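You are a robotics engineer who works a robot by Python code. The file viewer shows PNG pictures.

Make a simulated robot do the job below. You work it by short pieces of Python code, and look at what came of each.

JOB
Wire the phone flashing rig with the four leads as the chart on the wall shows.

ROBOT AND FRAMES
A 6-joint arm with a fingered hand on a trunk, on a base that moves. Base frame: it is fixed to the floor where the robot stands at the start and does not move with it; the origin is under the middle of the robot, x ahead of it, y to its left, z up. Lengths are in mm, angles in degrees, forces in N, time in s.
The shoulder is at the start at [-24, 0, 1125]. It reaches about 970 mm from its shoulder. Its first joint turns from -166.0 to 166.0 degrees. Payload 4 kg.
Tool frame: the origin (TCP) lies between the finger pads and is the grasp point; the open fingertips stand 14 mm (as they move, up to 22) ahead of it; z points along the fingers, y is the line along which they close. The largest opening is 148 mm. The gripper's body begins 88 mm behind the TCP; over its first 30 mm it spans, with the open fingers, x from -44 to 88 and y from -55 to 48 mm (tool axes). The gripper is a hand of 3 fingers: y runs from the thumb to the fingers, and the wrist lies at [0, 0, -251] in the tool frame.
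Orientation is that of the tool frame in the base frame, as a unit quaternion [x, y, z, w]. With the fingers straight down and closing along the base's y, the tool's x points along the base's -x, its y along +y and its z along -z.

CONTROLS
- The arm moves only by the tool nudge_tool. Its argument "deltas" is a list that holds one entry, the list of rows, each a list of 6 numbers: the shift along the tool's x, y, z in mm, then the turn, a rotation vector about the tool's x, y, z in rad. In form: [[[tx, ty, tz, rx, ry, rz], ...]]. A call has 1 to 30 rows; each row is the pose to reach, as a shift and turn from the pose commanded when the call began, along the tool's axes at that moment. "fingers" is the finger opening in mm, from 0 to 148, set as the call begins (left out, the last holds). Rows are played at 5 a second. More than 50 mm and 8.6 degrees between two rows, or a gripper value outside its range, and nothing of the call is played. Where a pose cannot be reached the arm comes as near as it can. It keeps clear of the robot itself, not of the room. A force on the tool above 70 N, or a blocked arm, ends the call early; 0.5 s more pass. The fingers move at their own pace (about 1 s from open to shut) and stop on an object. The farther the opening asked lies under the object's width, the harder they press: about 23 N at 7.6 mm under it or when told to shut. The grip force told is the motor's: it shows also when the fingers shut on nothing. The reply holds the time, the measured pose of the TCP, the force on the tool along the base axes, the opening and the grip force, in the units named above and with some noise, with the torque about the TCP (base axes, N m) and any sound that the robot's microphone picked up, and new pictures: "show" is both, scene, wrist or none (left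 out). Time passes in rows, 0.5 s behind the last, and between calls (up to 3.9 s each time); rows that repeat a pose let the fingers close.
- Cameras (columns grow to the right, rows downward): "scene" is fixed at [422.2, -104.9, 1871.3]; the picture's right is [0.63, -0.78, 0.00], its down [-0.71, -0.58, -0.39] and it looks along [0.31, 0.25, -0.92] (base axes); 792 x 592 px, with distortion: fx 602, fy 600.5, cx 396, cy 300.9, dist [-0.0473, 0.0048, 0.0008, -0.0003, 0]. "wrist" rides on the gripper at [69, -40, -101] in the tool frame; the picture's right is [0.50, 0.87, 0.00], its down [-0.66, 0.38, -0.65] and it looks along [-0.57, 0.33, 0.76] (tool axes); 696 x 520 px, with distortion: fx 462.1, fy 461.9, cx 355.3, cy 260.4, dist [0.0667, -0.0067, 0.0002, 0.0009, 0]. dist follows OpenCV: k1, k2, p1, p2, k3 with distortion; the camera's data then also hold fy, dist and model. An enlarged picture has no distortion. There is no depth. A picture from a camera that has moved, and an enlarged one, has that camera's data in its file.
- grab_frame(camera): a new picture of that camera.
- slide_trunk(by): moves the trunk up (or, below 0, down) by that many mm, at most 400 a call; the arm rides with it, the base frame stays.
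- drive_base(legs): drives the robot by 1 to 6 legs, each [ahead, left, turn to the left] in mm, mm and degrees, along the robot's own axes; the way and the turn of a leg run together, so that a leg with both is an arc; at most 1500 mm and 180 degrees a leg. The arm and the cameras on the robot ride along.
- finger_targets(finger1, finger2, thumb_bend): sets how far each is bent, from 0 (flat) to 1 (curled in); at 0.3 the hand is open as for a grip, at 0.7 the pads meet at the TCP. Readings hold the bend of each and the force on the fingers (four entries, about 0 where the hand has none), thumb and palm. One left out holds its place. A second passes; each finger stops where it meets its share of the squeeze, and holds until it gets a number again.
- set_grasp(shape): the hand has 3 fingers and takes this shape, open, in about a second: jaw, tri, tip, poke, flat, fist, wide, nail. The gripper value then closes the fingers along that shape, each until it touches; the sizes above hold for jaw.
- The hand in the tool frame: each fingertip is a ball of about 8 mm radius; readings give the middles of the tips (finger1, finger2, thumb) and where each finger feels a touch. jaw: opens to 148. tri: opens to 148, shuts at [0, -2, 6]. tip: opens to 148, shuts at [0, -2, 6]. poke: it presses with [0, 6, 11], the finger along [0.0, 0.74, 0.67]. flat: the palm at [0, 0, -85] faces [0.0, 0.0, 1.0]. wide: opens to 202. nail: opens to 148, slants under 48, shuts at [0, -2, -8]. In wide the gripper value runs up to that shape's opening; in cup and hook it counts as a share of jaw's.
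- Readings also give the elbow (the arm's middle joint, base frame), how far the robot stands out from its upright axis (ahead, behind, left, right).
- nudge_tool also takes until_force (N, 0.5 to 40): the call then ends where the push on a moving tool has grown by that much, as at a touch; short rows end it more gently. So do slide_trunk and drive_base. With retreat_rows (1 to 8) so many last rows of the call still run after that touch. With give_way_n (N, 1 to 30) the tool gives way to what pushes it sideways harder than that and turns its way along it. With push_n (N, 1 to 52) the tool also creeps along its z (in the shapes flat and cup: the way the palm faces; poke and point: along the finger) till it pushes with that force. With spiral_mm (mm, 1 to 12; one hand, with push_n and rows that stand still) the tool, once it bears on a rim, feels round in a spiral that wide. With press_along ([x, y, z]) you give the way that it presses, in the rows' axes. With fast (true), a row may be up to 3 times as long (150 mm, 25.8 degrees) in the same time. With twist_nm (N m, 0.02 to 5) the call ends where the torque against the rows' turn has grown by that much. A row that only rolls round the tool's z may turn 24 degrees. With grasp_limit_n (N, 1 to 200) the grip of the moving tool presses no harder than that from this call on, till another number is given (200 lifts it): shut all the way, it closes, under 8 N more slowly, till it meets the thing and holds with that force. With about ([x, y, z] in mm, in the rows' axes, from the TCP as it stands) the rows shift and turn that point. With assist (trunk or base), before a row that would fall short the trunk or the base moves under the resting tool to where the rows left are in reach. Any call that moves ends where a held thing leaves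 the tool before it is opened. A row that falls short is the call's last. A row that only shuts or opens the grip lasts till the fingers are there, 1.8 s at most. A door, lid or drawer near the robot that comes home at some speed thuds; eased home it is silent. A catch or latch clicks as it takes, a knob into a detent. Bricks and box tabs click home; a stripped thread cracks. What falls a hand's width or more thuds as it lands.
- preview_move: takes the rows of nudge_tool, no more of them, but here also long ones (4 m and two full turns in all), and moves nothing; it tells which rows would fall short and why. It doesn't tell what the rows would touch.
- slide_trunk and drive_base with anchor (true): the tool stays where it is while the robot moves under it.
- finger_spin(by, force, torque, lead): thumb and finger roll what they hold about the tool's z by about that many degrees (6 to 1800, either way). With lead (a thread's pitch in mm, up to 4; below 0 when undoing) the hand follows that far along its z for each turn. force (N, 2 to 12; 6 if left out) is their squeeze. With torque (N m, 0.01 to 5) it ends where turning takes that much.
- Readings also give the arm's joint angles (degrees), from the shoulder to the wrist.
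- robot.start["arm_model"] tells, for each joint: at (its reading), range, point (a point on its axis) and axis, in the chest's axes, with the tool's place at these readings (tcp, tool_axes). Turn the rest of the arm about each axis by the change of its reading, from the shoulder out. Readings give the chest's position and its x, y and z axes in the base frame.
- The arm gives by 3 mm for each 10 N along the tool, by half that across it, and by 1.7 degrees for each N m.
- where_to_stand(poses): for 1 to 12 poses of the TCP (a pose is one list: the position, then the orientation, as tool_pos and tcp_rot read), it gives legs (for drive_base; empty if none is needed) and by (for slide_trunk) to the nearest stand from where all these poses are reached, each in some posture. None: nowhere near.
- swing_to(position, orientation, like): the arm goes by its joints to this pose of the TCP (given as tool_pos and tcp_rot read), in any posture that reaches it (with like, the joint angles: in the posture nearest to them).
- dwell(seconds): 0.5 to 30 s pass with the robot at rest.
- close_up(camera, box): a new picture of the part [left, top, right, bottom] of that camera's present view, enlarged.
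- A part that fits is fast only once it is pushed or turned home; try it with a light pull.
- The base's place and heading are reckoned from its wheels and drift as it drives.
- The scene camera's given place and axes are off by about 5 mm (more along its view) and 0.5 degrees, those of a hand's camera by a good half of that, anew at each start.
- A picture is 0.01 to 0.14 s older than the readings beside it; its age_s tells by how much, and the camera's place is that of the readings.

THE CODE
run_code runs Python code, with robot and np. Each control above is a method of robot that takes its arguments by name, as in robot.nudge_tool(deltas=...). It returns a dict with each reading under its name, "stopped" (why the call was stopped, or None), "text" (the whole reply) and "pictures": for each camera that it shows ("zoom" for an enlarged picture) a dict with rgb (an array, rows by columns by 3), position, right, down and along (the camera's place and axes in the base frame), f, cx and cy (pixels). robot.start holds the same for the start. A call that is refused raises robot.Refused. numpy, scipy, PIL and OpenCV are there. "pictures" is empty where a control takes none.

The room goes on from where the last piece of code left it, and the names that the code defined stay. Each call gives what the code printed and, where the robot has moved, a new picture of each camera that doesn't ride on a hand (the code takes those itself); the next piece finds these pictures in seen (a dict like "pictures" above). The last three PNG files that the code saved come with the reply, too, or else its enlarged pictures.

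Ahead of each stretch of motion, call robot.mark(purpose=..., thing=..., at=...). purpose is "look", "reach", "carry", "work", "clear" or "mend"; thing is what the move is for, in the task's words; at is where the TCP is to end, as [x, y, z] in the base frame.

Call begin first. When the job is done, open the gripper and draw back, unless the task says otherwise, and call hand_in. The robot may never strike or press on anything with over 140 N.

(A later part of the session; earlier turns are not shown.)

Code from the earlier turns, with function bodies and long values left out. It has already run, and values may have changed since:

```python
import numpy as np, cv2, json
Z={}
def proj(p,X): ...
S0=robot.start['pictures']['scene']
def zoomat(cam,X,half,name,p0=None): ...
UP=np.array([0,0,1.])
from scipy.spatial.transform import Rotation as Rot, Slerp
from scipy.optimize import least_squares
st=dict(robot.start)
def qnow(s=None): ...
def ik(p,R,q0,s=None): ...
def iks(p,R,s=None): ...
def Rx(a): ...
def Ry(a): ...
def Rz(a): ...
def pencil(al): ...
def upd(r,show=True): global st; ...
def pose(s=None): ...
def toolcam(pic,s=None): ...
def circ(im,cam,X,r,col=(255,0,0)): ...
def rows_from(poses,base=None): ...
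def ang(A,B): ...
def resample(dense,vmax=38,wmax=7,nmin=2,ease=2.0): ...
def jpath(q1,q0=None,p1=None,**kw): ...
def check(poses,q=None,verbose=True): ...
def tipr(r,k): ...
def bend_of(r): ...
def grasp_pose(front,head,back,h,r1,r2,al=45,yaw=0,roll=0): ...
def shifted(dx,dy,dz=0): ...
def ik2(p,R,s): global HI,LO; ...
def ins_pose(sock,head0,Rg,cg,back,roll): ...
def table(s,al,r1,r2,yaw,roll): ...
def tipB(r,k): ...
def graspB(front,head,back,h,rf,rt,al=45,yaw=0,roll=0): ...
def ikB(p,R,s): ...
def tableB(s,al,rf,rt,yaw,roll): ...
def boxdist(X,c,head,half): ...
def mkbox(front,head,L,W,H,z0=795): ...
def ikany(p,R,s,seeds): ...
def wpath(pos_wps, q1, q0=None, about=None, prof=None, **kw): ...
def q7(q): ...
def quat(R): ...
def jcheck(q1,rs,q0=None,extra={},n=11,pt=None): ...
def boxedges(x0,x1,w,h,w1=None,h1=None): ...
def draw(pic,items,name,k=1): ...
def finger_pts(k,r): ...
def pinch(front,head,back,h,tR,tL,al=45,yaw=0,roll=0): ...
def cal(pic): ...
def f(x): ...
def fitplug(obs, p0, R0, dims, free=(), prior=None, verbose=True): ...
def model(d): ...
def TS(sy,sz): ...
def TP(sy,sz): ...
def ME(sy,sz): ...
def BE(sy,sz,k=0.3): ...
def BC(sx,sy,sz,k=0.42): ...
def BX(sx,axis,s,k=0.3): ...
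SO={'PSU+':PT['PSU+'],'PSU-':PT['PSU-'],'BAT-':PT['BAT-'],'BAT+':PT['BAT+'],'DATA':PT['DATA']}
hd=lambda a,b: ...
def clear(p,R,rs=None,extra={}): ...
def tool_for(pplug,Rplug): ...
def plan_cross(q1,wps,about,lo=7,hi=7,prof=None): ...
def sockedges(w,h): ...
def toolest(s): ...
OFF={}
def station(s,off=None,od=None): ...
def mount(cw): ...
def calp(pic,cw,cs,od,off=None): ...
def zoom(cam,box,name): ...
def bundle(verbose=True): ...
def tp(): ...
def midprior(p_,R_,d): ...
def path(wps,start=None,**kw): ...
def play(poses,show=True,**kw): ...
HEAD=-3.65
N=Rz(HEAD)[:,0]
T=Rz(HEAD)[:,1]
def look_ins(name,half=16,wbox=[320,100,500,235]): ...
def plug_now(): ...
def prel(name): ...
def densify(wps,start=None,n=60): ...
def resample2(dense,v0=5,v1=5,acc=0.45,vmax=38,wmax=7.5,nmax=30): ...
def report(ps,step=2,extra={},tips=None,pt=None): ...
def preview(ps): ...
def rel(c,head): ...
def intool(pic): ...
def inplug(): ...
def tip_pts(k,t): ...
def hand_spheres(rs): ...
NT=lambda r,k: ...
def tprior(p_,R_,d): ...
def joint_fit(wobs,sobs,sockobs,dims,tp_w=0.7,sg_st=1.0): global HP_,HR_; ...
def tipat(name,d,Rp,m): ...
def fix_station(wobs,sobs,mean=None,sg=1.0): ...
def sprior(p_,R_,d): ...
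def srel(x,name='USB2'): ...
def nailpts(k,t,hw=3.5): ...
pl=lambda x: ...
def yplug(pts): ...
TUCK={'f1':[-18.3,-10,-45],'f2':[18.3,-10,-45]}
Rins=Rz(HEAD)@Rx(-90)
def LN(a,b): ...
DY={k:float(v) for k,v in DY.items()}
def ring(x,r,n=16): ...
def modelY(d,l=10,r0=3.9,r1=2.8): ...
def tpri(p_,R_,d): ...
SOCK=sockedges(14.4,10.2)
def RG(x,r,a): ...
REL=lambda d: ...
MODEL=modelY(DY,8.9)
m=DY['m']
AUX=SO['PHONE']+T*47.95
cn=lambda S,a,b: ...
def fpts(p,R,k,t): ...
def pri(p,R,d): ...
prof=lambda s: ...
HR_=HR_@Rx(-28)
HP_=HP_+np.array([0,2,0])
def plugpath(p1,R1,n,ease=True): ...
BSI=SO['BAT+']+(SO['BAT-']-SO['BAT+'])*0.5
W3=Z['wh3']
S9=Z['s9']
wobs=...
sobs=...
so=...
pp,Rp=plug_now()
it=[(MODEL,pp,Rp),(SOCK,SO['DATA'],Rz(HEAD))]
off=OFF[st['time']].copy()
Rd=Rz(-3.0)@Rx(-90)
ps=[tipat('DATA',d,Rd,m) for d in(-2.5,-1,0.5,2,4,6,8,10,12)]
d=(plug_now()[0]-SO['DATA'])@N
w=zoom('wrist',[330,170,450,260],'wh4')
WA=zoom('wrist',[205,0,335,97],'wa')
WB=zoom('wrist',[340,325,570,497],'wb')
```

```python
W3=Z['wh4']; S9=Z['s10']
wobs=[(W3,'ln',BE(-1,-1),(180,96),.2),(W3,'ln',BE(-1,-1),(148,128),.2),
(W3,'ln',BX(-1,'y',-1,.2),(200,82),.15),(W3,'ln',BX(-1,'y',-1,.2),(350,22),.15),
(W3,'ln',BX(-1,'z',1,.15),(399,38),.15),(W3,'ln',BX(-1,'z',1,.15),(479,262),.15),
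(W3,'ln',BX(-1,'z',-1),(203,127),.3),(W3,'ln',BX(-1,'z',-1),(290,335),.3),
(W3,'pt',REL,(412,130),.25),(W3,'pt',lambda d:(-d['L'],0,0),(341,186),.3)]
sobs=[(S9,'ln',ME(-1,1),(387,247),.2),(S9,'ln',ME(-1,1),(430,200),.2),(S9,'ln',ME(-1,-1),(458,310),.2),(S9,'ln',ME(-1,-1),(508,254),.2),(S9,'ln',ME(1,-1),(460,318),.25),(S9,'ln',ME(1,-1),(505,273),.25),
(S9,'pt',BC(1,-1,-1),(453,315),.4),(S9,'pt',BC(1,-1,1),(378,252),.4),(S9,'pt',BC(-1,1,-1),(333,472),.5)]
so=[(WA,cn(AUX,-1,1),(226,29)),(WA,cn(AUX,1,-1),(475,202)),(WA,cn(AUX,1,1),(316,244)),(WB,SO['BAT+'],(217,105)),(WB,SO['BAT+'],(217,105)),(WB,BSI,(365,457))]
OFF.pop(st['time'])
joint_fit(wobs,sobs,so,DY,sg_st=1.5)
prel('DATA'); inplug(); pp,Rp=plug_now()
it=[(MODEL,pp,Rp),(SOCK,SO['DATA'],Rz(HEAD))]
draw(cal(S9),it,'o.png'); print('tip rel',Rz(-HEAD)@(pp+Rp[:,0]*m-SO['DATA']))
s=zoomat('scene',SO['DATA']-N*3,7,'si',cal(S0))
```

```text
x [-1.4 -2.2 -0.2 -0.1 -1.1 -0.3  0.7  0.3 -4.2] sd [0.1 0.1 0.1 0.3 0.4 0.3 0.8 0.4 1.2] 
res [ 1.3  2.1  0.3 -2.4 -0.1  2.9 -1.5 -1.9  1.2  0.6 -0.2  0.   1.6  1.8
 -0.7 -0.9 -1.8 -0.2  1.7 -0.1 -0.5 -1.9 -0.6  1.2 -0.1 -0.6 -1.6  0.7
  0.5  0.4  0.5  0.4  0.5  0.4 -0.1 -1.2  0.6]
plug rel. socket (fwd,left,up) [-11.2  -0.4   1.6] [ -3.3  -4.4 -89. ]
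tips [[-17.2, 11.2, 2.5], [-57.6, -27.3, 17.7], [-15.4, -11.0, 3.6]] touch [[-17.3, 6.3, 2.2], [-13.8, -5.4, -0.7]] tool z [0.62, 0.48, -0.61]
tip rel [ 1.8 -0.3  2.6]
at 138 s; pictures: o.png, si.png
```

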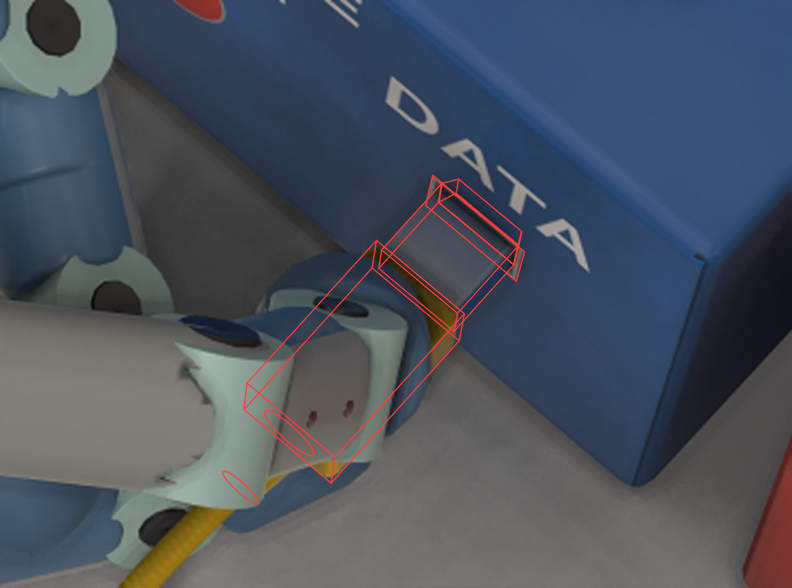

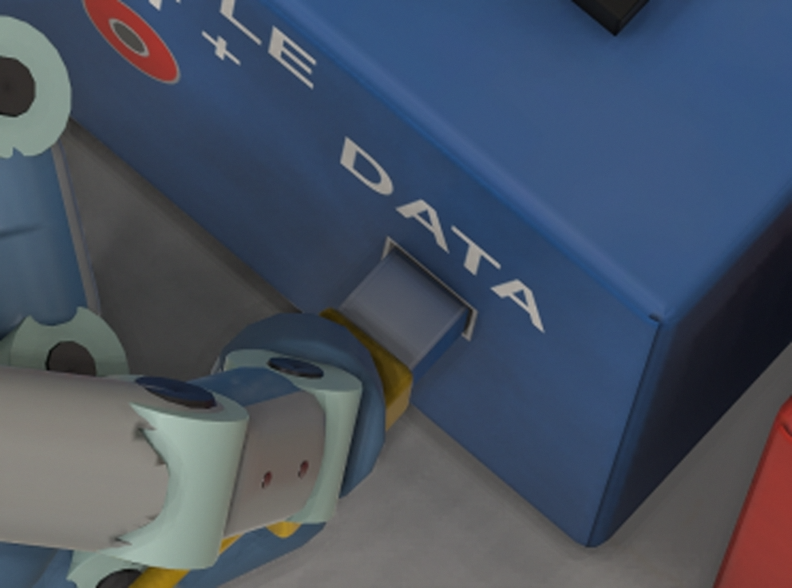

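```python
def resid(c,t,g,uv,sg,p,R,dims):
    if t=='pt':
        X=p+R@np.array(g(dims),float); z=(X-c['position'])@c['along']; return list((proj(c,X)-uv)*z/c['f']/sg)
    a,b=[p+R@np.array(q,float) for q in g(dims)]; z=(a-c['position'])@c['along']; A_,B_=proj(c,a),proj(c,b); n=(B_-A_)/np.linalg.norm(B_-A_)
    return [(n[0]*(uv[1]-A_[1])-n[1]*(uv[0]-A_[0]))*z/c['f']/sg]
S8=Z['s8']; S9=Z['s9']; W3=Z['wh3']
so8=[(S8,'pt',TS(-1,1),(391,293),.25),(S8,'pt',TS(-1,-1),(457,333),.25),(S8,'pt',TS(1,-1),(471,373),.3),
(S8,'ln',ME(-1,1),(335,341),.2),(S8,'ln',ME(-1,-1),(396,382),.2),(S8,'ln',ME(1,-1),(408,429),.2),(S8,'ln',BE(1,-1),(400,450),.2),(S8,'ln',BE(1,-1),(282,550),.2),
(S8,'pt',BC(1,-1,-1),(388,385),.4),(S8,'pt',BC(1,1,-1),(403,442),.4),(S8,'pt',BC(-1,1,-1),(272,553),.4),(S8,'pt',BC(-1,-1,-1),(255,490),.5),(S8,'pt',REL,(172,553),.4)]
so9=[(S9,'pt',TS(-1,1),(401,224),.25),(S9,'pt',TS(-1,-1),(474,282),.25),(S9,'pt',TS(1,-1),(471,305),.4),
(S9,'ln',ME(-1,1),(346,286),.2),(S9,'ln',ME(-1,-1),(421,342),.2),(S9,'ln',ME(1,-1),(420,364),.25),
(S9,'pt',BC(1,-1,-1),(417,347),.4),(S9,'pt',BC(1,-1,1),(335,288),.4),(S9,'pt',BC(-1,1,-1),(294,513),.5)]
wo3=[(W3,'ln',BE(-1,-1),(170,107),.2),(W3,'ln',BE(-1,-1),(153,127),.2),
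(W3,'ln',BX(-1,'y',-1,.2),(190,93),.15),(W3,'ln',BX(-1,'y',-1,.2),(340,36),.15),
(W3,'ln',BX(-1,'z',1,.15),(389,51),.15),(W3,'ln',BX(-1,'z',1,.15),(472,273),.15),
(W3,'ln',BX(-1,'z',-1),(187,143),.3),(W3,'ln',BX(-1,'z',-1),(271,350),.3),
(W3,'pt',REL,(385,156),.25)]
P8,P9=station(S8['st']),station(S9['st'])
def f(x):
    hp=HP_+x[:3]; hr=HR_@Rot.from_rotvec(np.radians(x[3:6])).as_matrix(); res=list(x[6:]/0.4)
    for ob,(p,R),o in((so8,P8,x[6:9]),(so9,P9,x[9:12])):
        for pic,t,g,uv,sg in ob: res+=resid(cal(pic),t,g,uv,sg,p+o+R@hp,R@hr,DY)
    for pic,t,g,uv,sg in wo3: res+=resid(intool(pic),t,g,uv,sg,hp,hr,DY)
    return np.array(res)
s=least_squares(f,np.zeros(12)); x=s.x; print(x.round(1),np.sqrt(np.diag(np.linalg.inv(s.jac.T@s.jac))).round(1),s.fun.round(1))
hp=HP_+x[:3]; hr=HR_@Rot.from_rotvec(np.radians(x[3:6])).as_matrix(); p,R=P9
print('before contact: front',Rz(-HEAD)@(p+R@hp-SO['DATA']),'tip',Rz(-HEAD)@(p+R@(hp+hr[:,0]*m)-SO['DATA']),Rot.from_matrix(R@hr).as_euler('ZYX',degrees=True))
o_=OFF[st['time']].copy(); r=upd(robot.dwell(seconds=1.0)); OFF[st['time']]=o_
```

```text
[ 0.3  1.3  1.2 -1.7  0.6  5.6  0.2  0.1  0.  -0.2  0.6 -0. ] [0.2 0.3 0.3 0.7 0.4 0.6 0.3 0.2 0.4 0.3 0.2 0.4] [ 0.4  0.3  0.  -0.5  1.6 -0.  -0.9 -1.3  0.3 -0.6 -0.7  1.7  2.6 -0.6
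  0.1  1.2  0.9  0.8 -1.1  1.3  0.8  0.2  1.5 -0.   1.2 -0.3 -1.  -0.5
 -0.6  1.2  0.9 -0.2  0.7  1.6 -1.4  0.2  1.   0.8  0.5 -1.6 -0.6  0.7
  0.9  1.5 -1.5 -0.9 -0.7  3.  -2.1 -1.3  0.4  0.3]
before contact: front [-17.3  -0.3  -0.9] tip [-4.2  0.  -1.1] [ -2.5   0.9 -90.4]
t 138.8 pos [762.2, 61.3, 850.3] F [0.1, -0.1, 1.1] M [-0.01, -0.05, 0.02] stopped None
  q [-22.8, 58.8, 0.0, 85.0, -96.0, 59.4, 3.9] bend [0.64, 1.0, 0.69] tips [[11.9, 12.2, 8.1], [18.6, -9.6, -45.0], [-0.5, -3.2, -2.2]] ff [14.8, 0.0, 0.0, 0.0, 15.9, 0.1] w 7.4
   {'mean force': [0.63, -0.17, 1.29], 'touch': [[10.9, 8.1, 6.5], None, [2.8, -1.2, 4.1]]}
at 139 s; pictures: scene
```

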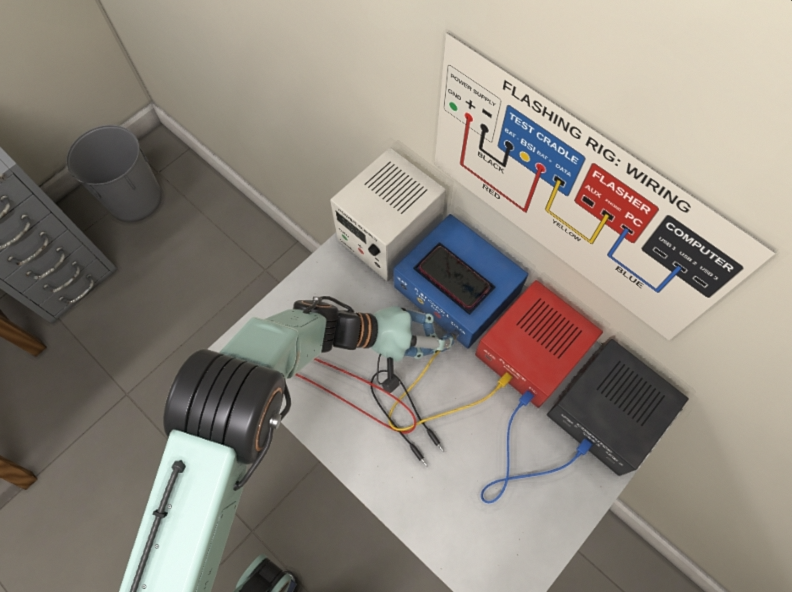

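```python
off=OFF[st['time']].copy(); p0,R0=tp()
r=play([(p0+N*k+UP*0.6,R0) for k in(0.8,2,3.5,5,6.5,8,9.5,11)],until_force=7); OFF[st['time']]=off
prel('DATA')
s=zoomat('scene',SO['DATA']-N*12,16,'si',cal(S0))
w=zoom('wrist',[330,170,450,260],'wh4'); draw(intool(w),[(MODEL,HP_,HR_)],'o2.png')
```

```text
t 141.0 pos [768.7, 61.9, 850.0] F [-1.8, 0.8, 0.8] M [-0.01, -0.01, 0.02] stopped stopped in row 8: the force on the tool changed by as much as was asked; the commanded pose now lies on the row's line, as far along as the tool got
  q [-22.5, 59.2, 0.0, 83.6, -95.5, 59.2, 2.7] bend [0.64, 1.0, 0.69] tips [[13.6, 12.8, 7.9], [18.6, -9.6, -45.0], [-0.5, -3.2, -2.2]] ff [14.8, 0.1, 0.0, 0.0, 15.4, 0.1] w 7.5
   {'touch': [[10.9, 8.0, 5.2], None, [3.7, -1.6, 3.8]], "joints allow a turn about the tool's z of": [170.0, -170.0], 'stopped in row 8': "the force on the tool changed by as much as was asked; the commanded pose now lies on the row's line, as far along as the tool got"}
plug rel. socket (fwd,left,up) [-5.  -0.1  2. ] [ -3.5  -4.3 -89.1]
at 141 s; pictures: scene, si.png, wh4.png, o2.png
```

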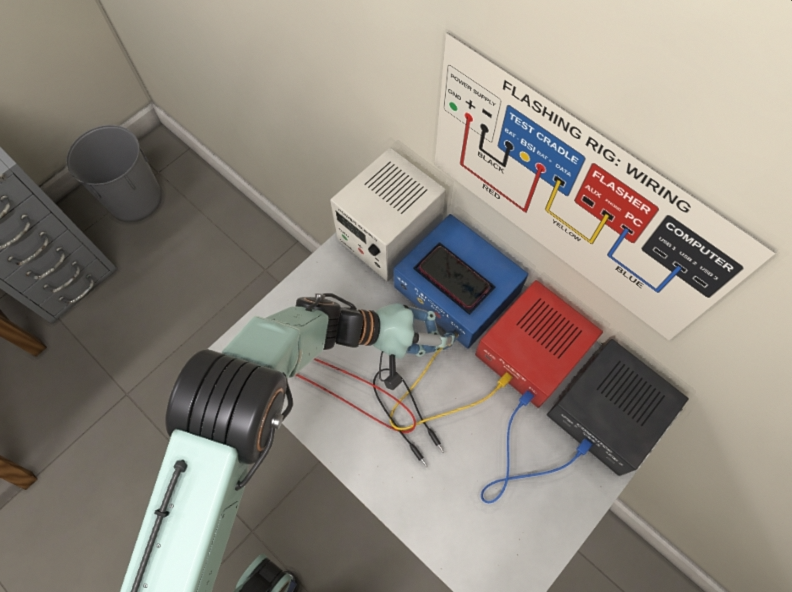

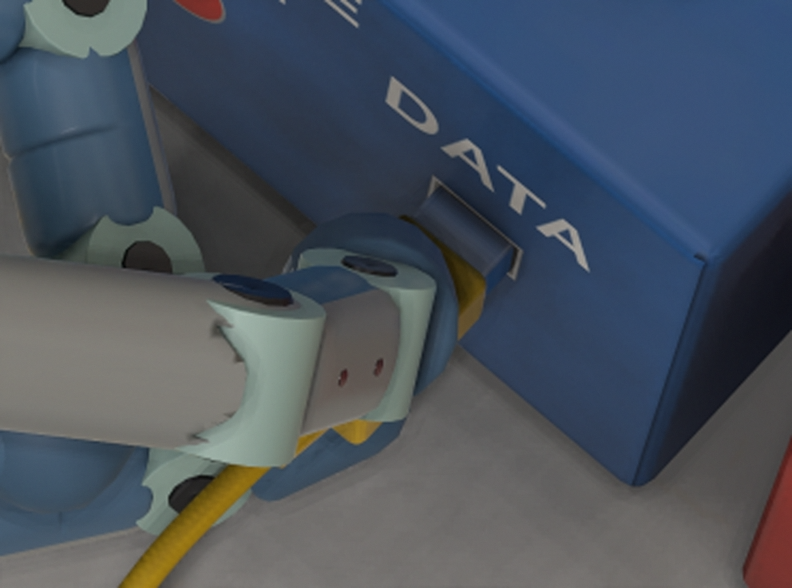

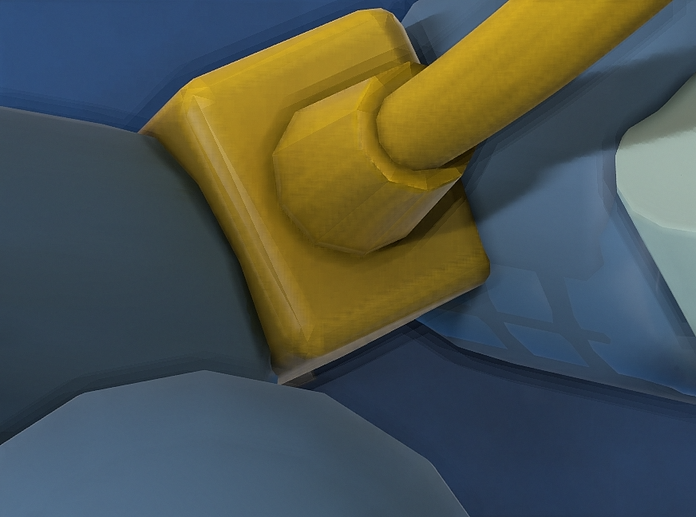

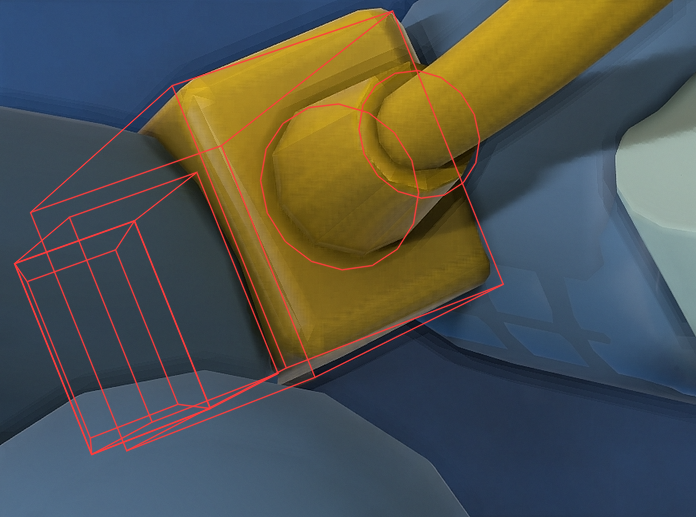

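```python
p0,R0=tp()
r=play([(p0+N*k+UP*0.3,R0) for k in(1.5,3,4.5,6,7.5,9,10.5,12,13)],until_force=14); OFF[st['time']]=off
prel('DATA')
s=zoomat('scene',SO['DATA']-N*12,16,'si',cal(S0))
w=zoom('wrist',[330,170,450,260],'wh4')
```

```text
t 142.9 pos [776.4, 62.0, 851.9] F [-12.7, 2.5, 2.8] M [0.07, 0.06, -0.09] stopped None
  q [-22.2, 59.9, 0.0, 81.4, -94.4, 58.8, 0.8] bend [0.62, 1.0, 0.69] tips [[17.3, 10.3, 8.6], [18.6, -9.6, -45.0], [0.3, -1.9, -4.2]] ff [14.6, 0.1, 0.1, 0.1, 17.7, 0.0] w 9.6
   {'touch': [[14.8, 7.2, 7.2], None, [2.8, 1.2, 3.3]], "joints allow a turn about the tool's z of": [170.0, -170.0]}
plug rel. socket (fwd,left,up) [2.8 0.6 4. ] [ -3.7  -4.2 -88.9]
at 143 s; pictures: scene, si.png, wh4.png
```

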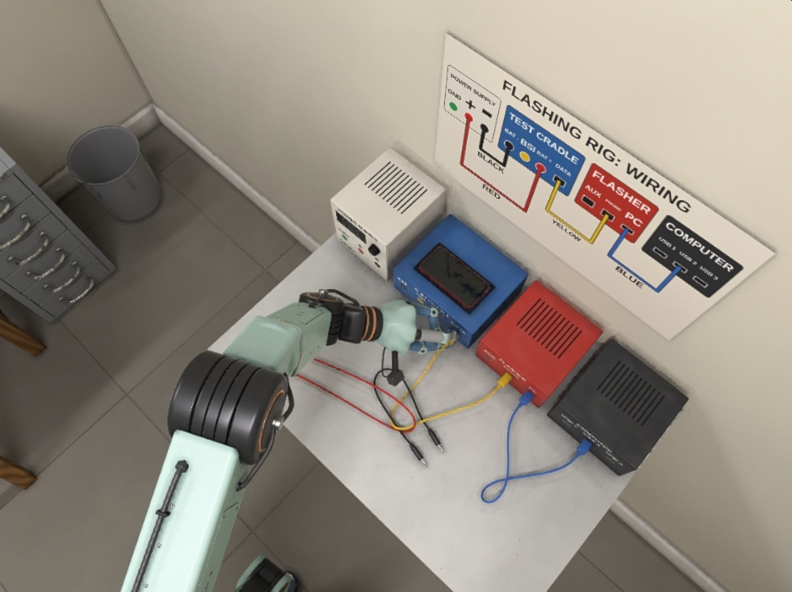

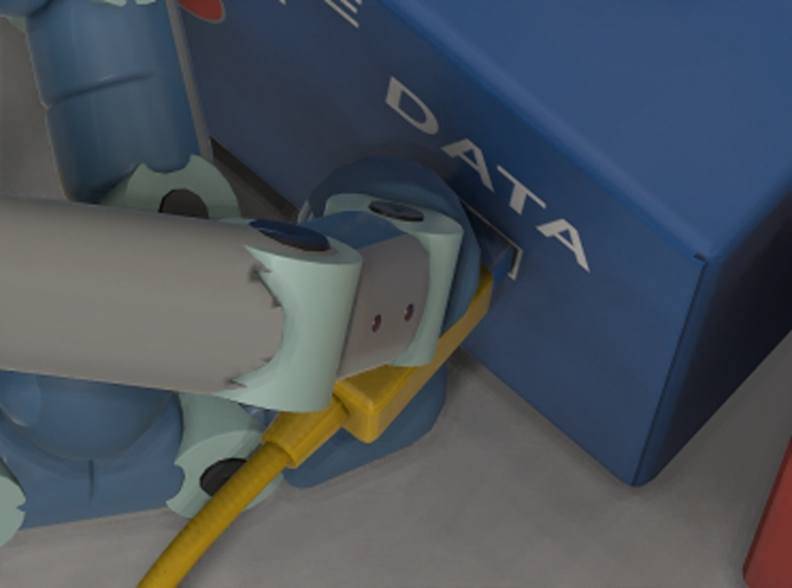

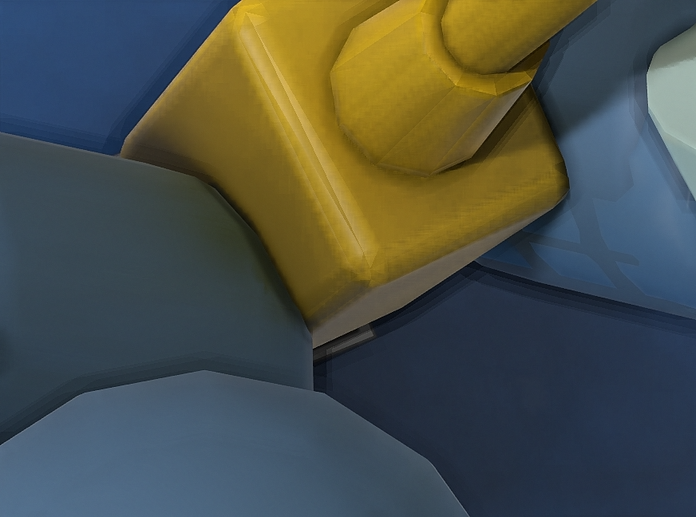

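```python
p0,R0=tp()
def fp(k,i): return [(Rz(-HEAD)@(p0+R0@x-SO['DATA'])).round(1).tolist() for x in tip_pts(k,st['fingertips'][i])[1:]]
for k,i in(('f1',0),('f2',1),('th',2)): print(k,fp(k,i))
print('touch',[(Rz(-HEAD)@(p0+R0@np.array(x)-SO['DATA'])).round(1).tolist() for x in st['touch'] if x])
print('nails',[[(Rz(-HEAD)@(p0+R0@x-SO['DATA'])).round(1).tolist() for x in nailpts(k,st['fingertips'][i])] for k,i in(('f1',0),('th',2))])
print((Rz(-HEAD)@R0).round(2), Rz(-HEAD)@np.array(st['ft_force']))
s=Z['si']; 
draw(cal(s),[(MODEL,SO['DATA']-N*4.3,Rins),(SOCK,SO['DATA'],Rz(HEAD))],'o.png')
```

```text
f1 [[-67.7, 29.9, -11.9], [-39.8, 10.6, -16.5], [-17.9, -0.2, -10.4]]
f2 [[-18.0, 51.6, 31.1], [-36.3, 25.3, 24.3], [-57.0, 18.1, 27.1]]
th [[-44.9, -2.7, 60.4], [-24.3, -3.9, 32.7], [-15.5, 6.0, 13.2]]
touch [[-17.4, -0.5, -6.2], [-11.9, 2.6, 6.3]]
nails [[[-9.4, -3.0, -14.8], [-12.8, -8.6, -12.3]], [[-12.2, 3.3, 4.2], [-7.0, 6.1, 8.0]]]
[[-0.7  0.1  0.7]
 [-0.4  0.7 -0.6]
 [-0.5 -0.7 -0.5]] [-12.8   1.7   2.8]
at 143 s; pictures: o.png
```

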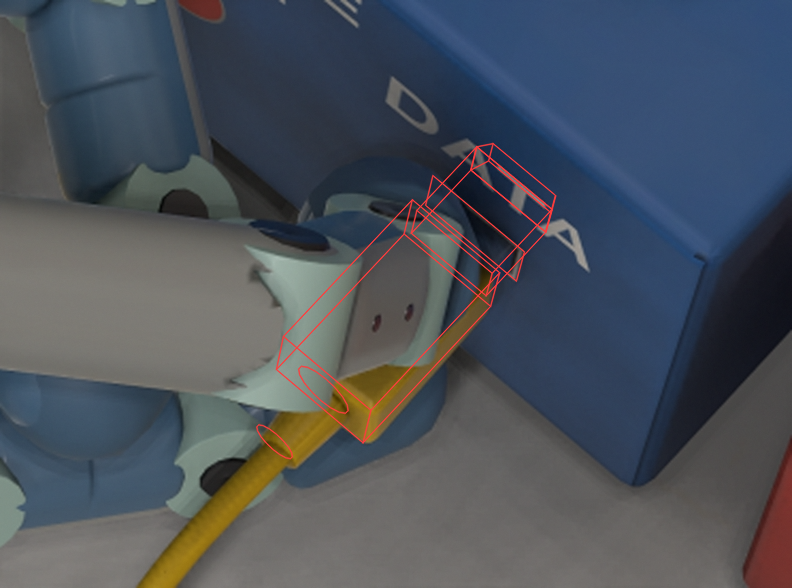

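```python
r=play([(p0+N*k+UP*u,R0) for k,u in((0.3,1),(0.8,2),(1.5,2.8),(2.5,3),(3.5,3),(4.5,3),(5.5,3))],until_force=5); OFF[st['time']]=off
p0,R0=tp()
for k,i in(('f1',0),('th',2)): print(k,fp(k,i))
s=zoomat('scene',SO['DATA']-N*12,16,'si',cal(S0))
w=zoom('wrist',[310,140,470,260],'wh4')
```

```text
t 144.5 pos [780.8, 60.5, 854.0] F [-14.3, 2.8, -0.2] M [0.17, 0.07, -0.08] stopped None
  q [-22.0, 60.0, 0.0, 80.2, -93.9, 58.4, -0.4] bend [0.61, 1.0, 0.73] tips [[19.5, 9.9, 9.3], [18.6, -9.6, -45.0], [-0.2, 0.9, -4.5]] ff [15.6, 0.0, 0.0, 0.0, 16.3, 0.0] w 11.6
   {'touch': [[17.7, 7.5, 7.7], None, [3.4, 3.1, 2.2]], "joints allow a turn about the tool's z of": [170.0, -170.0]}
f1 [[-63.2, 28.7, -9.4], [-35.7, 8.9, -14.7], [-13.8, -2.5, -9.0]]
th [[-38.6, -2.8, 62.0], [-18.0, -2.9, 33.8], [-9.6, 7.6, 14.2]]
at 145 s; pictures: scene, si.png, wh4.png
```

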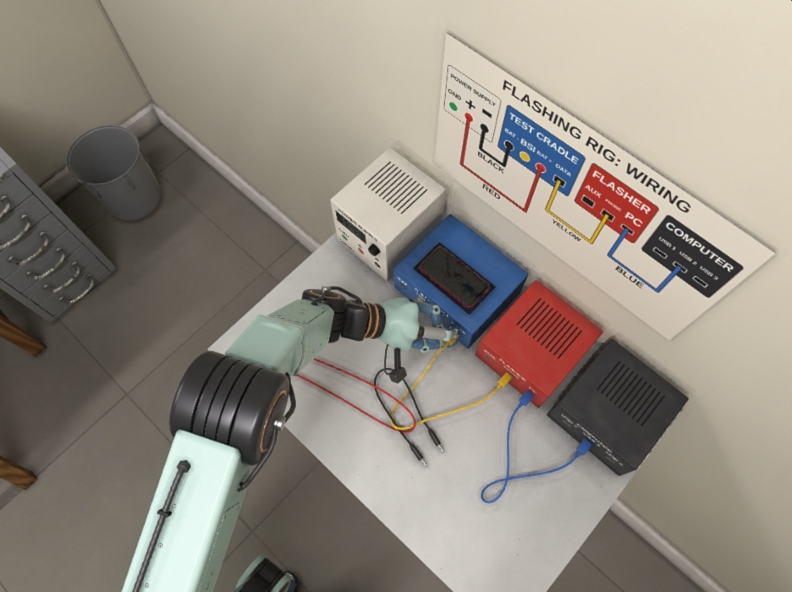

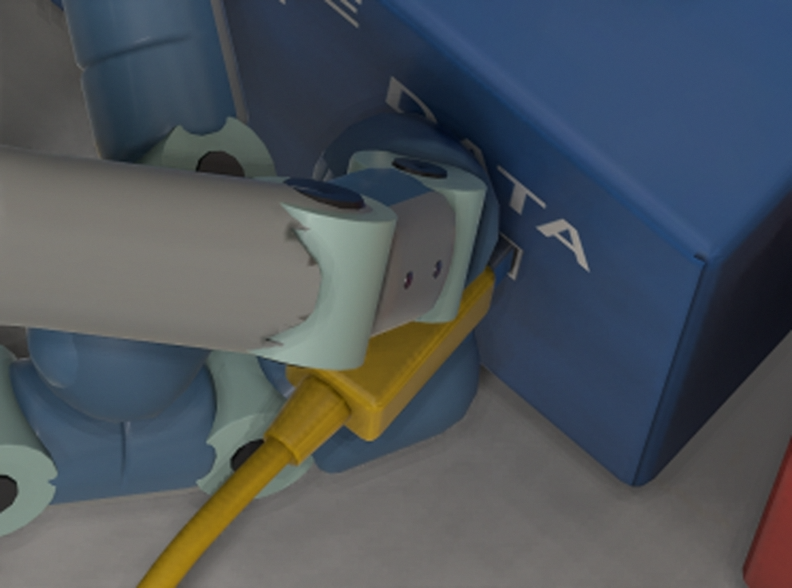

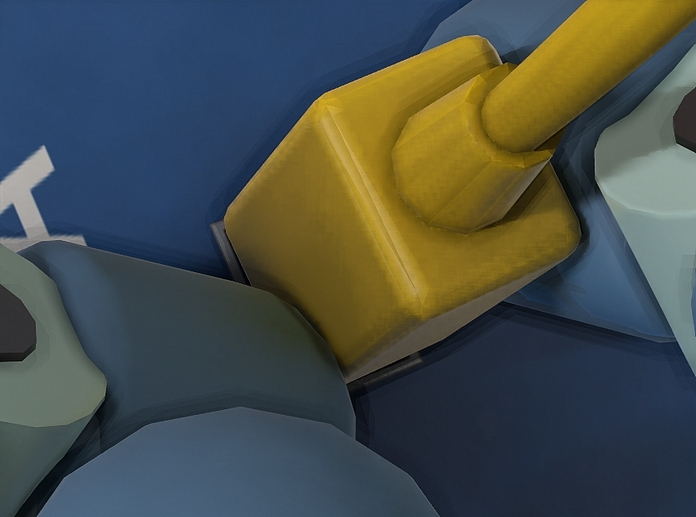

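```python
p0,R0=tp()
robot.mark(purpose='mend',thing='yellow plug in cradle DATA: grip slid, push it home from behind',at=[float(x) for x in p0-N*30-UP*8])
r=play([(p0-N*k+UP*u,R0) for k,u in((3,-0.3),(6,-0.7),(8,-1))]); OFF[st['time']]=off
p0,R0=tp(); print('tcp',Rz(-HEAD)@(p0-SO['DATA']))
plug=mkbox(SO['DATA']-N*4.1,HEAD,-23.6,13.7,11.8,841.6-5.9); relf=mkbox(SO['DATA']-N*27.7,HEAD,-9,6.5,6.5,841.6-3.25)
for b in(0.63,0.615,0.60):
    t=tipB(82-185*(b-.3),'f1'); print(b,[(Rz(-HEAD)@(p0+R0@x-SO['DATA'])).round(1).tolist() for x in tip_pts('f1',t)[1:]],clear(p0,R0,[t,TUCK['f2'],[0,-16,-1]])['table'][:2])
for rr in(12,16,20):
    t=[0,-rr,-1]; print(rr,(Rz(-HEAD)@(p0+R0@np.array(t)-SO['DATA'])).round(1),[(Rz(-HEAD)@(p0+R0@x-SO['DATA'])).round(1).tolist() for x in nailpts('th',t)])
```

```text
t 145.4 pos [780.1, 61.8, 853.7] F [2.6, 3.1, 3.3] M [0.11, -0.07, 0.02] stopped None
  q [-22.1, 59.8, 0.0, 81.2, -94.8, 58.6, 1.0] bend [0.61, 1.0, 0.72] tips [[19.5, 9.9, 9.3], [18.6, -9.6, -45.0], [0.0, -0.1, -5.0]] ff [15.2, 0.0, 0.1, 0.1, 19.2, 0.0] w 11.5
   {'touch': [[18.5, 6.5, 8.6], None, [3.8, 3.6, 2.9]], "joints allow a turn about the tool's z of": [170.0, -170.0]}
tcp [-8.4  4.9 11.8]
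0.63 [[-65.2, 29.9, -11.8], [-37.3, 11.1, -15.4], [-16.2, 1.1, -8.2]] [(16.0, 'f1mid1.0'), (17.1, 'f1dist0.0')]
0.615 [[-66.5, 30.2, -12.9], [-38.8, 11.1, -17.4], [-17.7, 1.1, -10.5]] [(14.1, 'f1mid1.0'), (15.2, 'f1dist0.0')]
0.6 [[-67.7, 30.4, -14.1], [-40.4, 11.2, -19.4], [-19.3, 1.0, -12.8]] [(12.1, 'f1mid1.0'), (13.2, 'f1dist0.0')]
12 [-10.8  -2.8  20.8] [[-7.1, -6.8, 12.5], [-2.0, -3.9, 16.3]]
16 [-11.4  -5.5  23.6] [[-7.7, -9.8, 15.4], [-2.6, -6.9, 19.2]]
20 [-12.   -8.3  26.5] [[-8.3, -12.7, 18.4], [-3.1, -9.9, 22.2]]
at 145 s; pictures: scene
```

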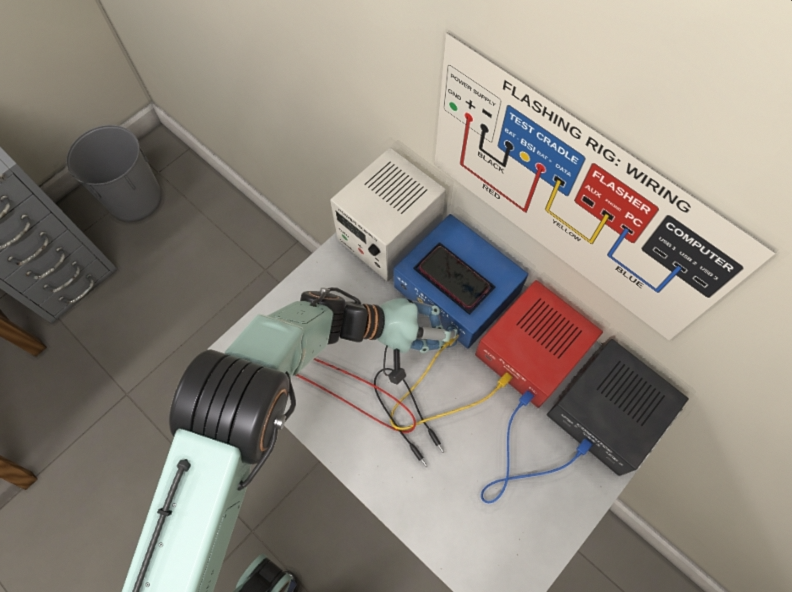

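```python
r=upd(robot.finger_targets(finger1=0.605,thumb_bend=0.625)); OFF[st['time']]=off
p0,R0=tp(); print('tcp',Rz(-HEAD)@(p0-SO['DATA']))
for k,i in(('f1',0),('th',2)): print(k,fp(k,i))
s=zoomat('scene',SO['DATA']-N*18,16,'si',cal(S0))
w=zoom('wrist',[290,120,490,270],'wh4')
it=[(MODEL,SO['DATA']-N*4.1,Rins),(SOCK,SO['DATA'],Rz(HEAD))]
draw(cal(w),it,'o.png')
```

```text
t 146.3 pos [780.0, 60.5, 852.1] F [0.9, 0.8, 0.1] M [0.0, 0.0, 0.0] stopped None
  q [-22.0, 59.9, 0.0, 81.3, -94.9, 58.7, 0.9] bend [0.59, 1.0, 0.63] tips [[24.3, 13.8, 6.6], [18.6, -9.6, -45.0], [-0.4, -15.1, -1.0]] ff [0.1, 0.0, 0.0, 0.0, 0.1, 0.1] w 23.4
   {'mean force': [0.61, 0.92, 0.42]}
tcp [-8.7  3.4 10.3]
f1 [[-68.5, 28.8, -15.9], [-41.4, 9.3, -21.9], [-20.2, -1.1, -15.6]]
th [[-43.8, -6.3, 66.1], [-22.1, -12.4, 41.3], [-11.2, -6.2, 21.7]]
at 146 s; pictures: scene, si.png, wh4.png, o.png
```

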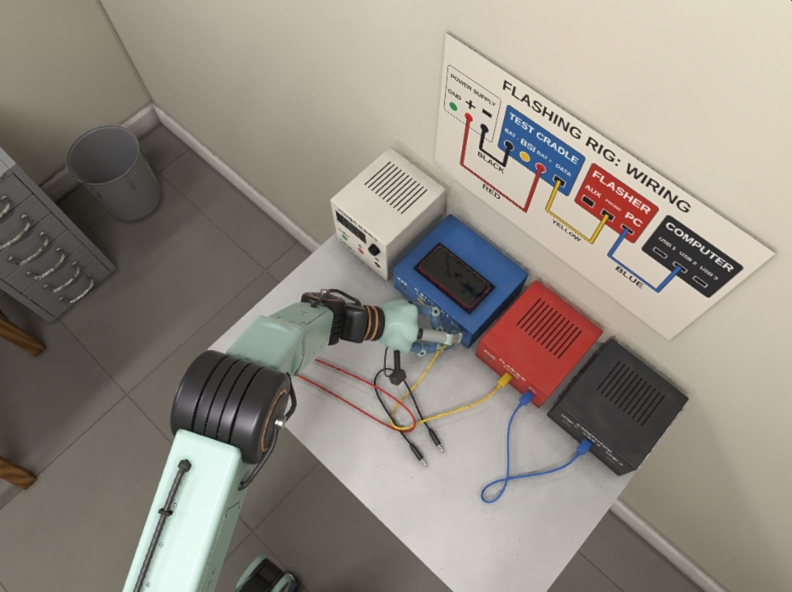

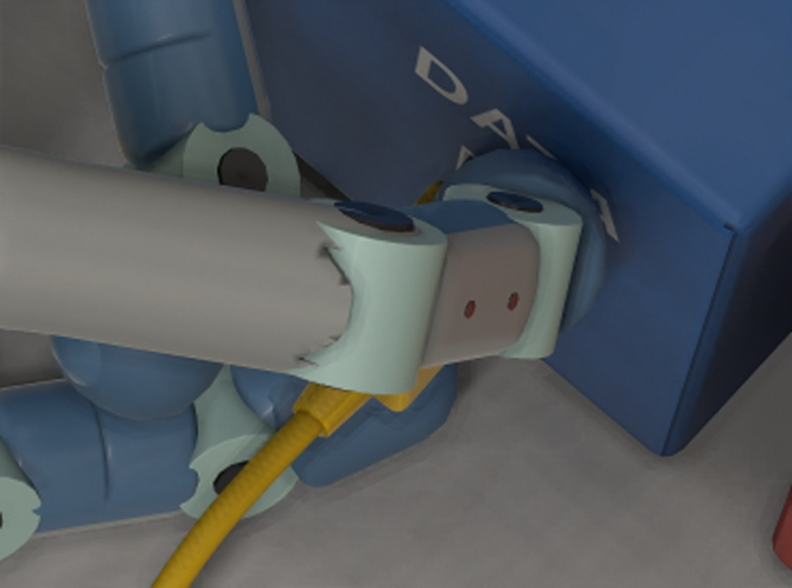

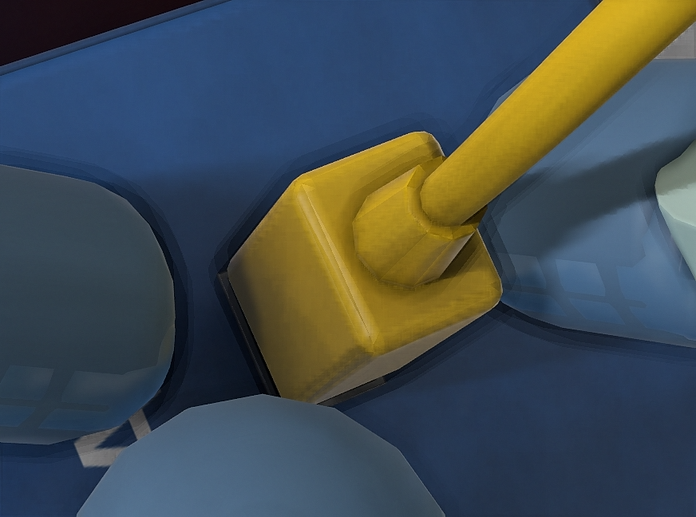

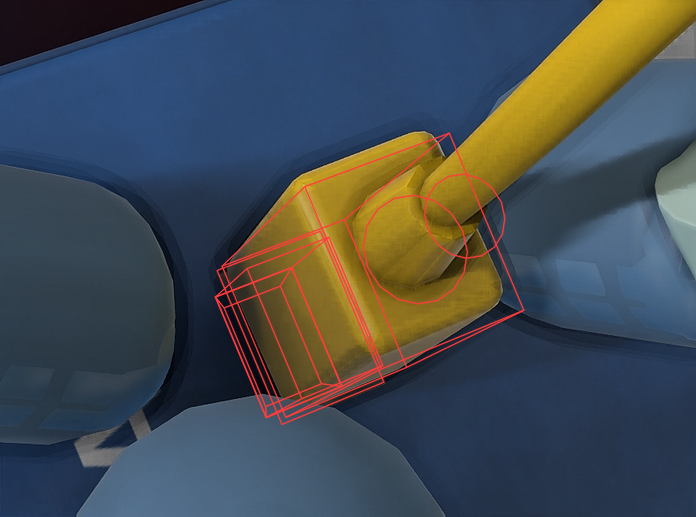

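```python
Rq=Rz(-HEAD)@R0
for tcp,r1,rt in(((-38,3.5,4.0),13,7),((-38,4.5,3.0),12,8.5),((-38,2.5,4.5),13.5,6)):
    tcp=np.array(tcp,float); t1=tipB(r1,'f1'); tt=np.array([0,-rt,-1.2])
    print(tcp,'f1',(tcp+Rq@t1).round(1),[(tcp+Rq@x).round(1).tolist() for x in nailpts('f1',t1)],'\n     th',(tcp+Rq@tt).round(1),[(tcp+Rq@x).round(1).tolist() for x in nailpts('th',tt)])
    P=SO['DATA']+Rz(HEAD)@tcp; print('     ',clear(P,R0,None)['table'][:2],'f2 tip',(tcp+Rq@np.array(TUCK['f2'])).round(1))
```

```text
[-38.    3.5   4. ] f1 [-41.4  -0.3  -9.4] [[-32.5, -3.0, -13.0], [-36.0, -8.5, -10.5]] 
     th [-39.8  -0.6   9.5] [[-36.3, -4.3, 1.1], [-31.1, -1.5, 4.8]]
      [(3.3, 'f1mid1.0'), (4.4, 'f1dist0.0')] f2 tip [-82.7  16.4  21.3]
[-38.    4.5   3. ] f1 [-40.8   0.7  -9.6] [[-31.9, -1.9, -13.1], [-35.4, -7.5, -10.7]] 
     th [-40.   -0.6   9.6] [[-36.5, -4.4, 1.2], [-31.3, -1.6, 4.9]]
      [(2.3, 'f1mid1.0'), (3.4, 'f1dist0.0')] f2 tip [-82.7  17.4  20.3]
[-38.    2.5   4.5] f1 [-41.7  -1.3  -9.3] [[-32.8, -4.0, -12.9], [-36.3, -9.5, -10.5]] 
     th [-39.7  -0.9   9.3] [[-36.1, -4.6, 0.8], [-31.0, -1.7, 4.6]]
      [(3.8, 'f1mid1.0'), (4.9, 'f1dist0.0')] f2 tip [-82.7  15.4  21.8]
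at 146 s; pictures: none, as the robot has not moved
```

```python
def at(name,v): return SO[name]+Rz(HEAD)@np.array(v,float)
ps=[(at('DATA',v),R0) for v in((-13,3.3,10),(-21,3.2,9.5),(-30,3.2,8),(-36,3.2,5.8),(-38,3.2,4.8))]
r=play(ps); OFF[st['time']]=off
r=upd(robot.finger_targets(finger1=0.665,thumb_bend=0.67)); OFF[st['time']]=off
p0,R0=tp(); print('tcp',Rz(-HEAD)@(p0-SO['DATA']))
for k,i in(('f1',0),('th',2)): print(k,fp(k,i))
print([(Rz(-HEAD)@(p0+R0@x-SO['DATA'])).round(1).tolist() for x in nailpts('th',st['fingertips'][2])],[(Rz(-HEAD)@(p0+R0@np.array(x)-SO['DATA'])).round(1).tolist() for x in st.get('touch',[]) if x])
s=zoomat('scene',SO['DATA']-N*22,16,'si',cal(S0))
w=zoom('wrist',[290,150,490,300],'wh4')
draw(cal(w),it,'o.png')
```

```text
t 147.7 pos [749.7, 61.9, 846.6] F [0.0, 0.5, -0.9] M [-0.03, -0.01, 0.02] stopped None
  q [-23.3, 58.2, 0.0, 87.7, -96.7, 59.9, 6.1] bend [0.6, 1.0, 0.63] tips [[22.9, 14.2, 6.1], [18.6, -9.6, -45.0], [-0.4, -15.6, -2.1]] ff [0.0, 0.0, 0.0, 0.0, 0.1, 0.0] w 22.3
   {"joints allow a turn about the tool's z of": [160.0, -170.0]}
t 149.0 pos [749.8, 61.9, 846.6] F [-0.6, -0.1, 0.1] M [-0.02, 0.04, 0.01] stopped None
  q [-23.3, 58.2, 0.0, 87.6, -96.6, 59.9, 6.1] bend [0.66, 1.0, 0.67] tips [[13.0, 8.0, 6.1], [18.6, -9.6, -45.0], [0.6, -5.6, -2.6]] ff [0.0, 0.0, 0.0, 0.0, 0.1, 0.0] w 6.5
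   {'mean force': [-0.12, -0.23, -0.08]}
tcp [-38.5   3.2   5. ]
f1 [[-92.8, 27.8, -16.1], [-64.2, 9.4, -18.3], [-42.9, -0.3, -10.5]]
th [[-72.1, -4.8, 56.3], [-51.1, -7.7, 29.5], [-41.5, 0.7, 9.8]]
[[-38.0, -2.6, 1.1], [-32.9, 0.2, 4.9]] []
at 149 s; pictures: scene, si.png, wh4.png, o.png
```

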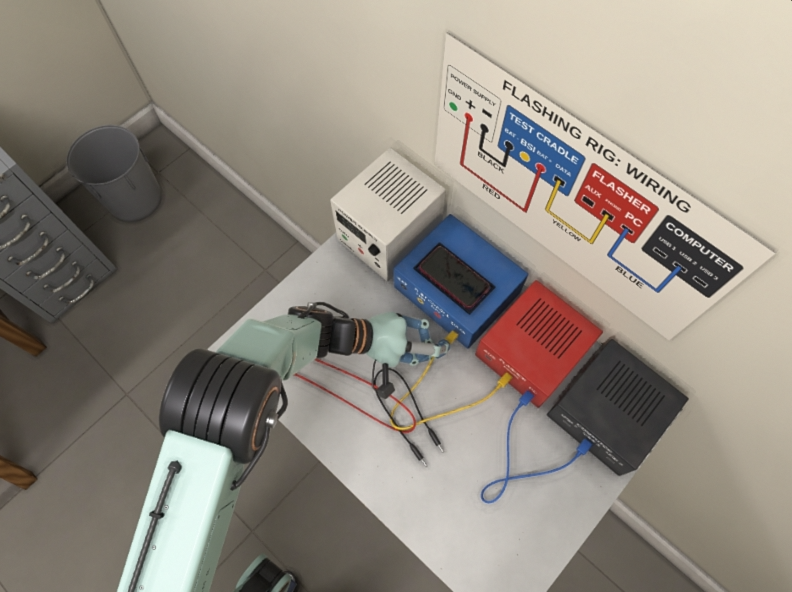

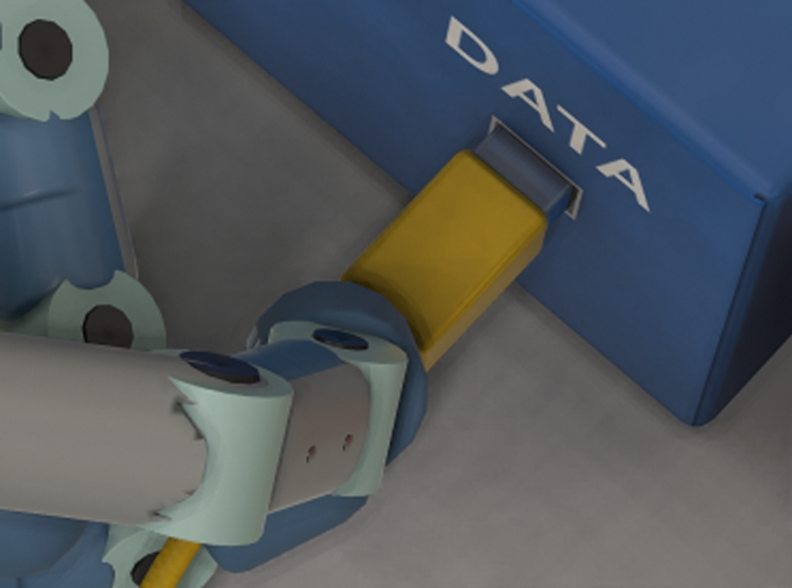

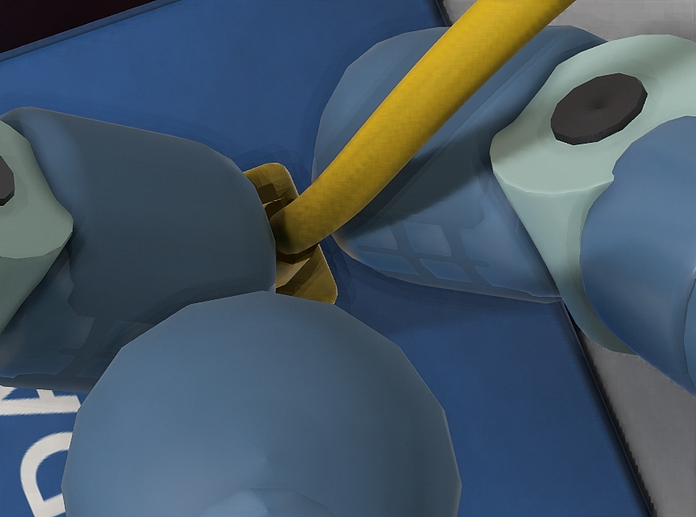

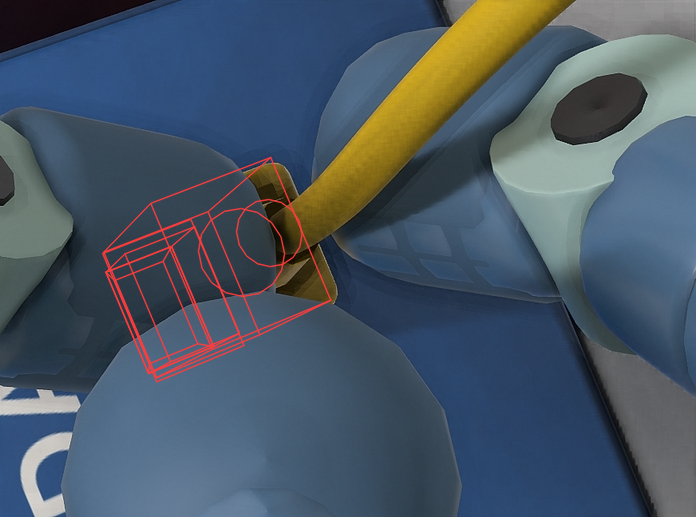

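```python
p0,R0=tp()
robot.mark(purpose='work',thing='press the yellow plug home in cradle DATA',at=[float(x) for x in p0+N*10])
r=play([(p0+N*k+UP*u-T*0.7,R0) for k,u in((1,-1.2),(2.5,-2),(4,-2.2),(5.5,-2.2),(7,-2.2),(8.5,-2.2),(10,-2.2),(11.5,-2.2),(13,-2.2),(14.5,-2.2),(16,-2.2),(17.5,-2.2))],until_force=18); OFF[st['time']]=off
p0,R0=tp(); print('tcp',Rz(-HEAD)@(p0-SO['DATA']))
print([(Rz(-HEAD)@(p0+R0@x-SO['DATA'])).round(1).tolist() for x in nailpts('th',st['fingertips'][2])],[(Rz(-HEAD)@(p0+R0@np.array(x)-SO['DATA'])).round(1).tolist() for x in st.get('touch',[]) if x])
s=zoomat('scene',SO['DATA']-N*22,16,'si',cal(S0))
w=zoom('wrist',[290,150,490,300],'wh4')
```

```text
t 151.5 pos [758.1, 59.9, 845.5] F [-3.4, 0.2, 2.3] M [-0.07, 0.01, -0.02] stopped stopped in row 10: the force on the tool changed by as much as was asked; the commanded pose now lies on the row's line, as far along as the tool got
  q [-22.9, 58.9, 0.0, 86.0, -96.4, 59.6, 4.9] bend [0.66, 1.0, 0.66] tips [[12.1, 9.1, 5.2], [18.6, -9.6, -45.0], [-0.3, -10.0, -2.2]] ff [2.3, 0.0, 0.0, 0.0, 4.8, 0.1] w 8.9
   {'touch': [[9.7, 3.9, 2.9], None, [2.6, -6.7, 5.8]], "joints allow a turn about the tool's z of": [160.0, -170.0], 'stopped in row 10': "the force on the tool changed by as much as was asked; the commanded pose now lies on the row's line, as far along as the tool got"}
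tcp [-30.2   1.7   3.8]
[[-29.3, -7.3, 3.6], [-24.2, -4.5, 7.4]] [[-34.9, -1.4, -5.5], [-29.3, -7.4, 4.6]]
at 151 s; pictures: scene, si.png, wh4.png
```

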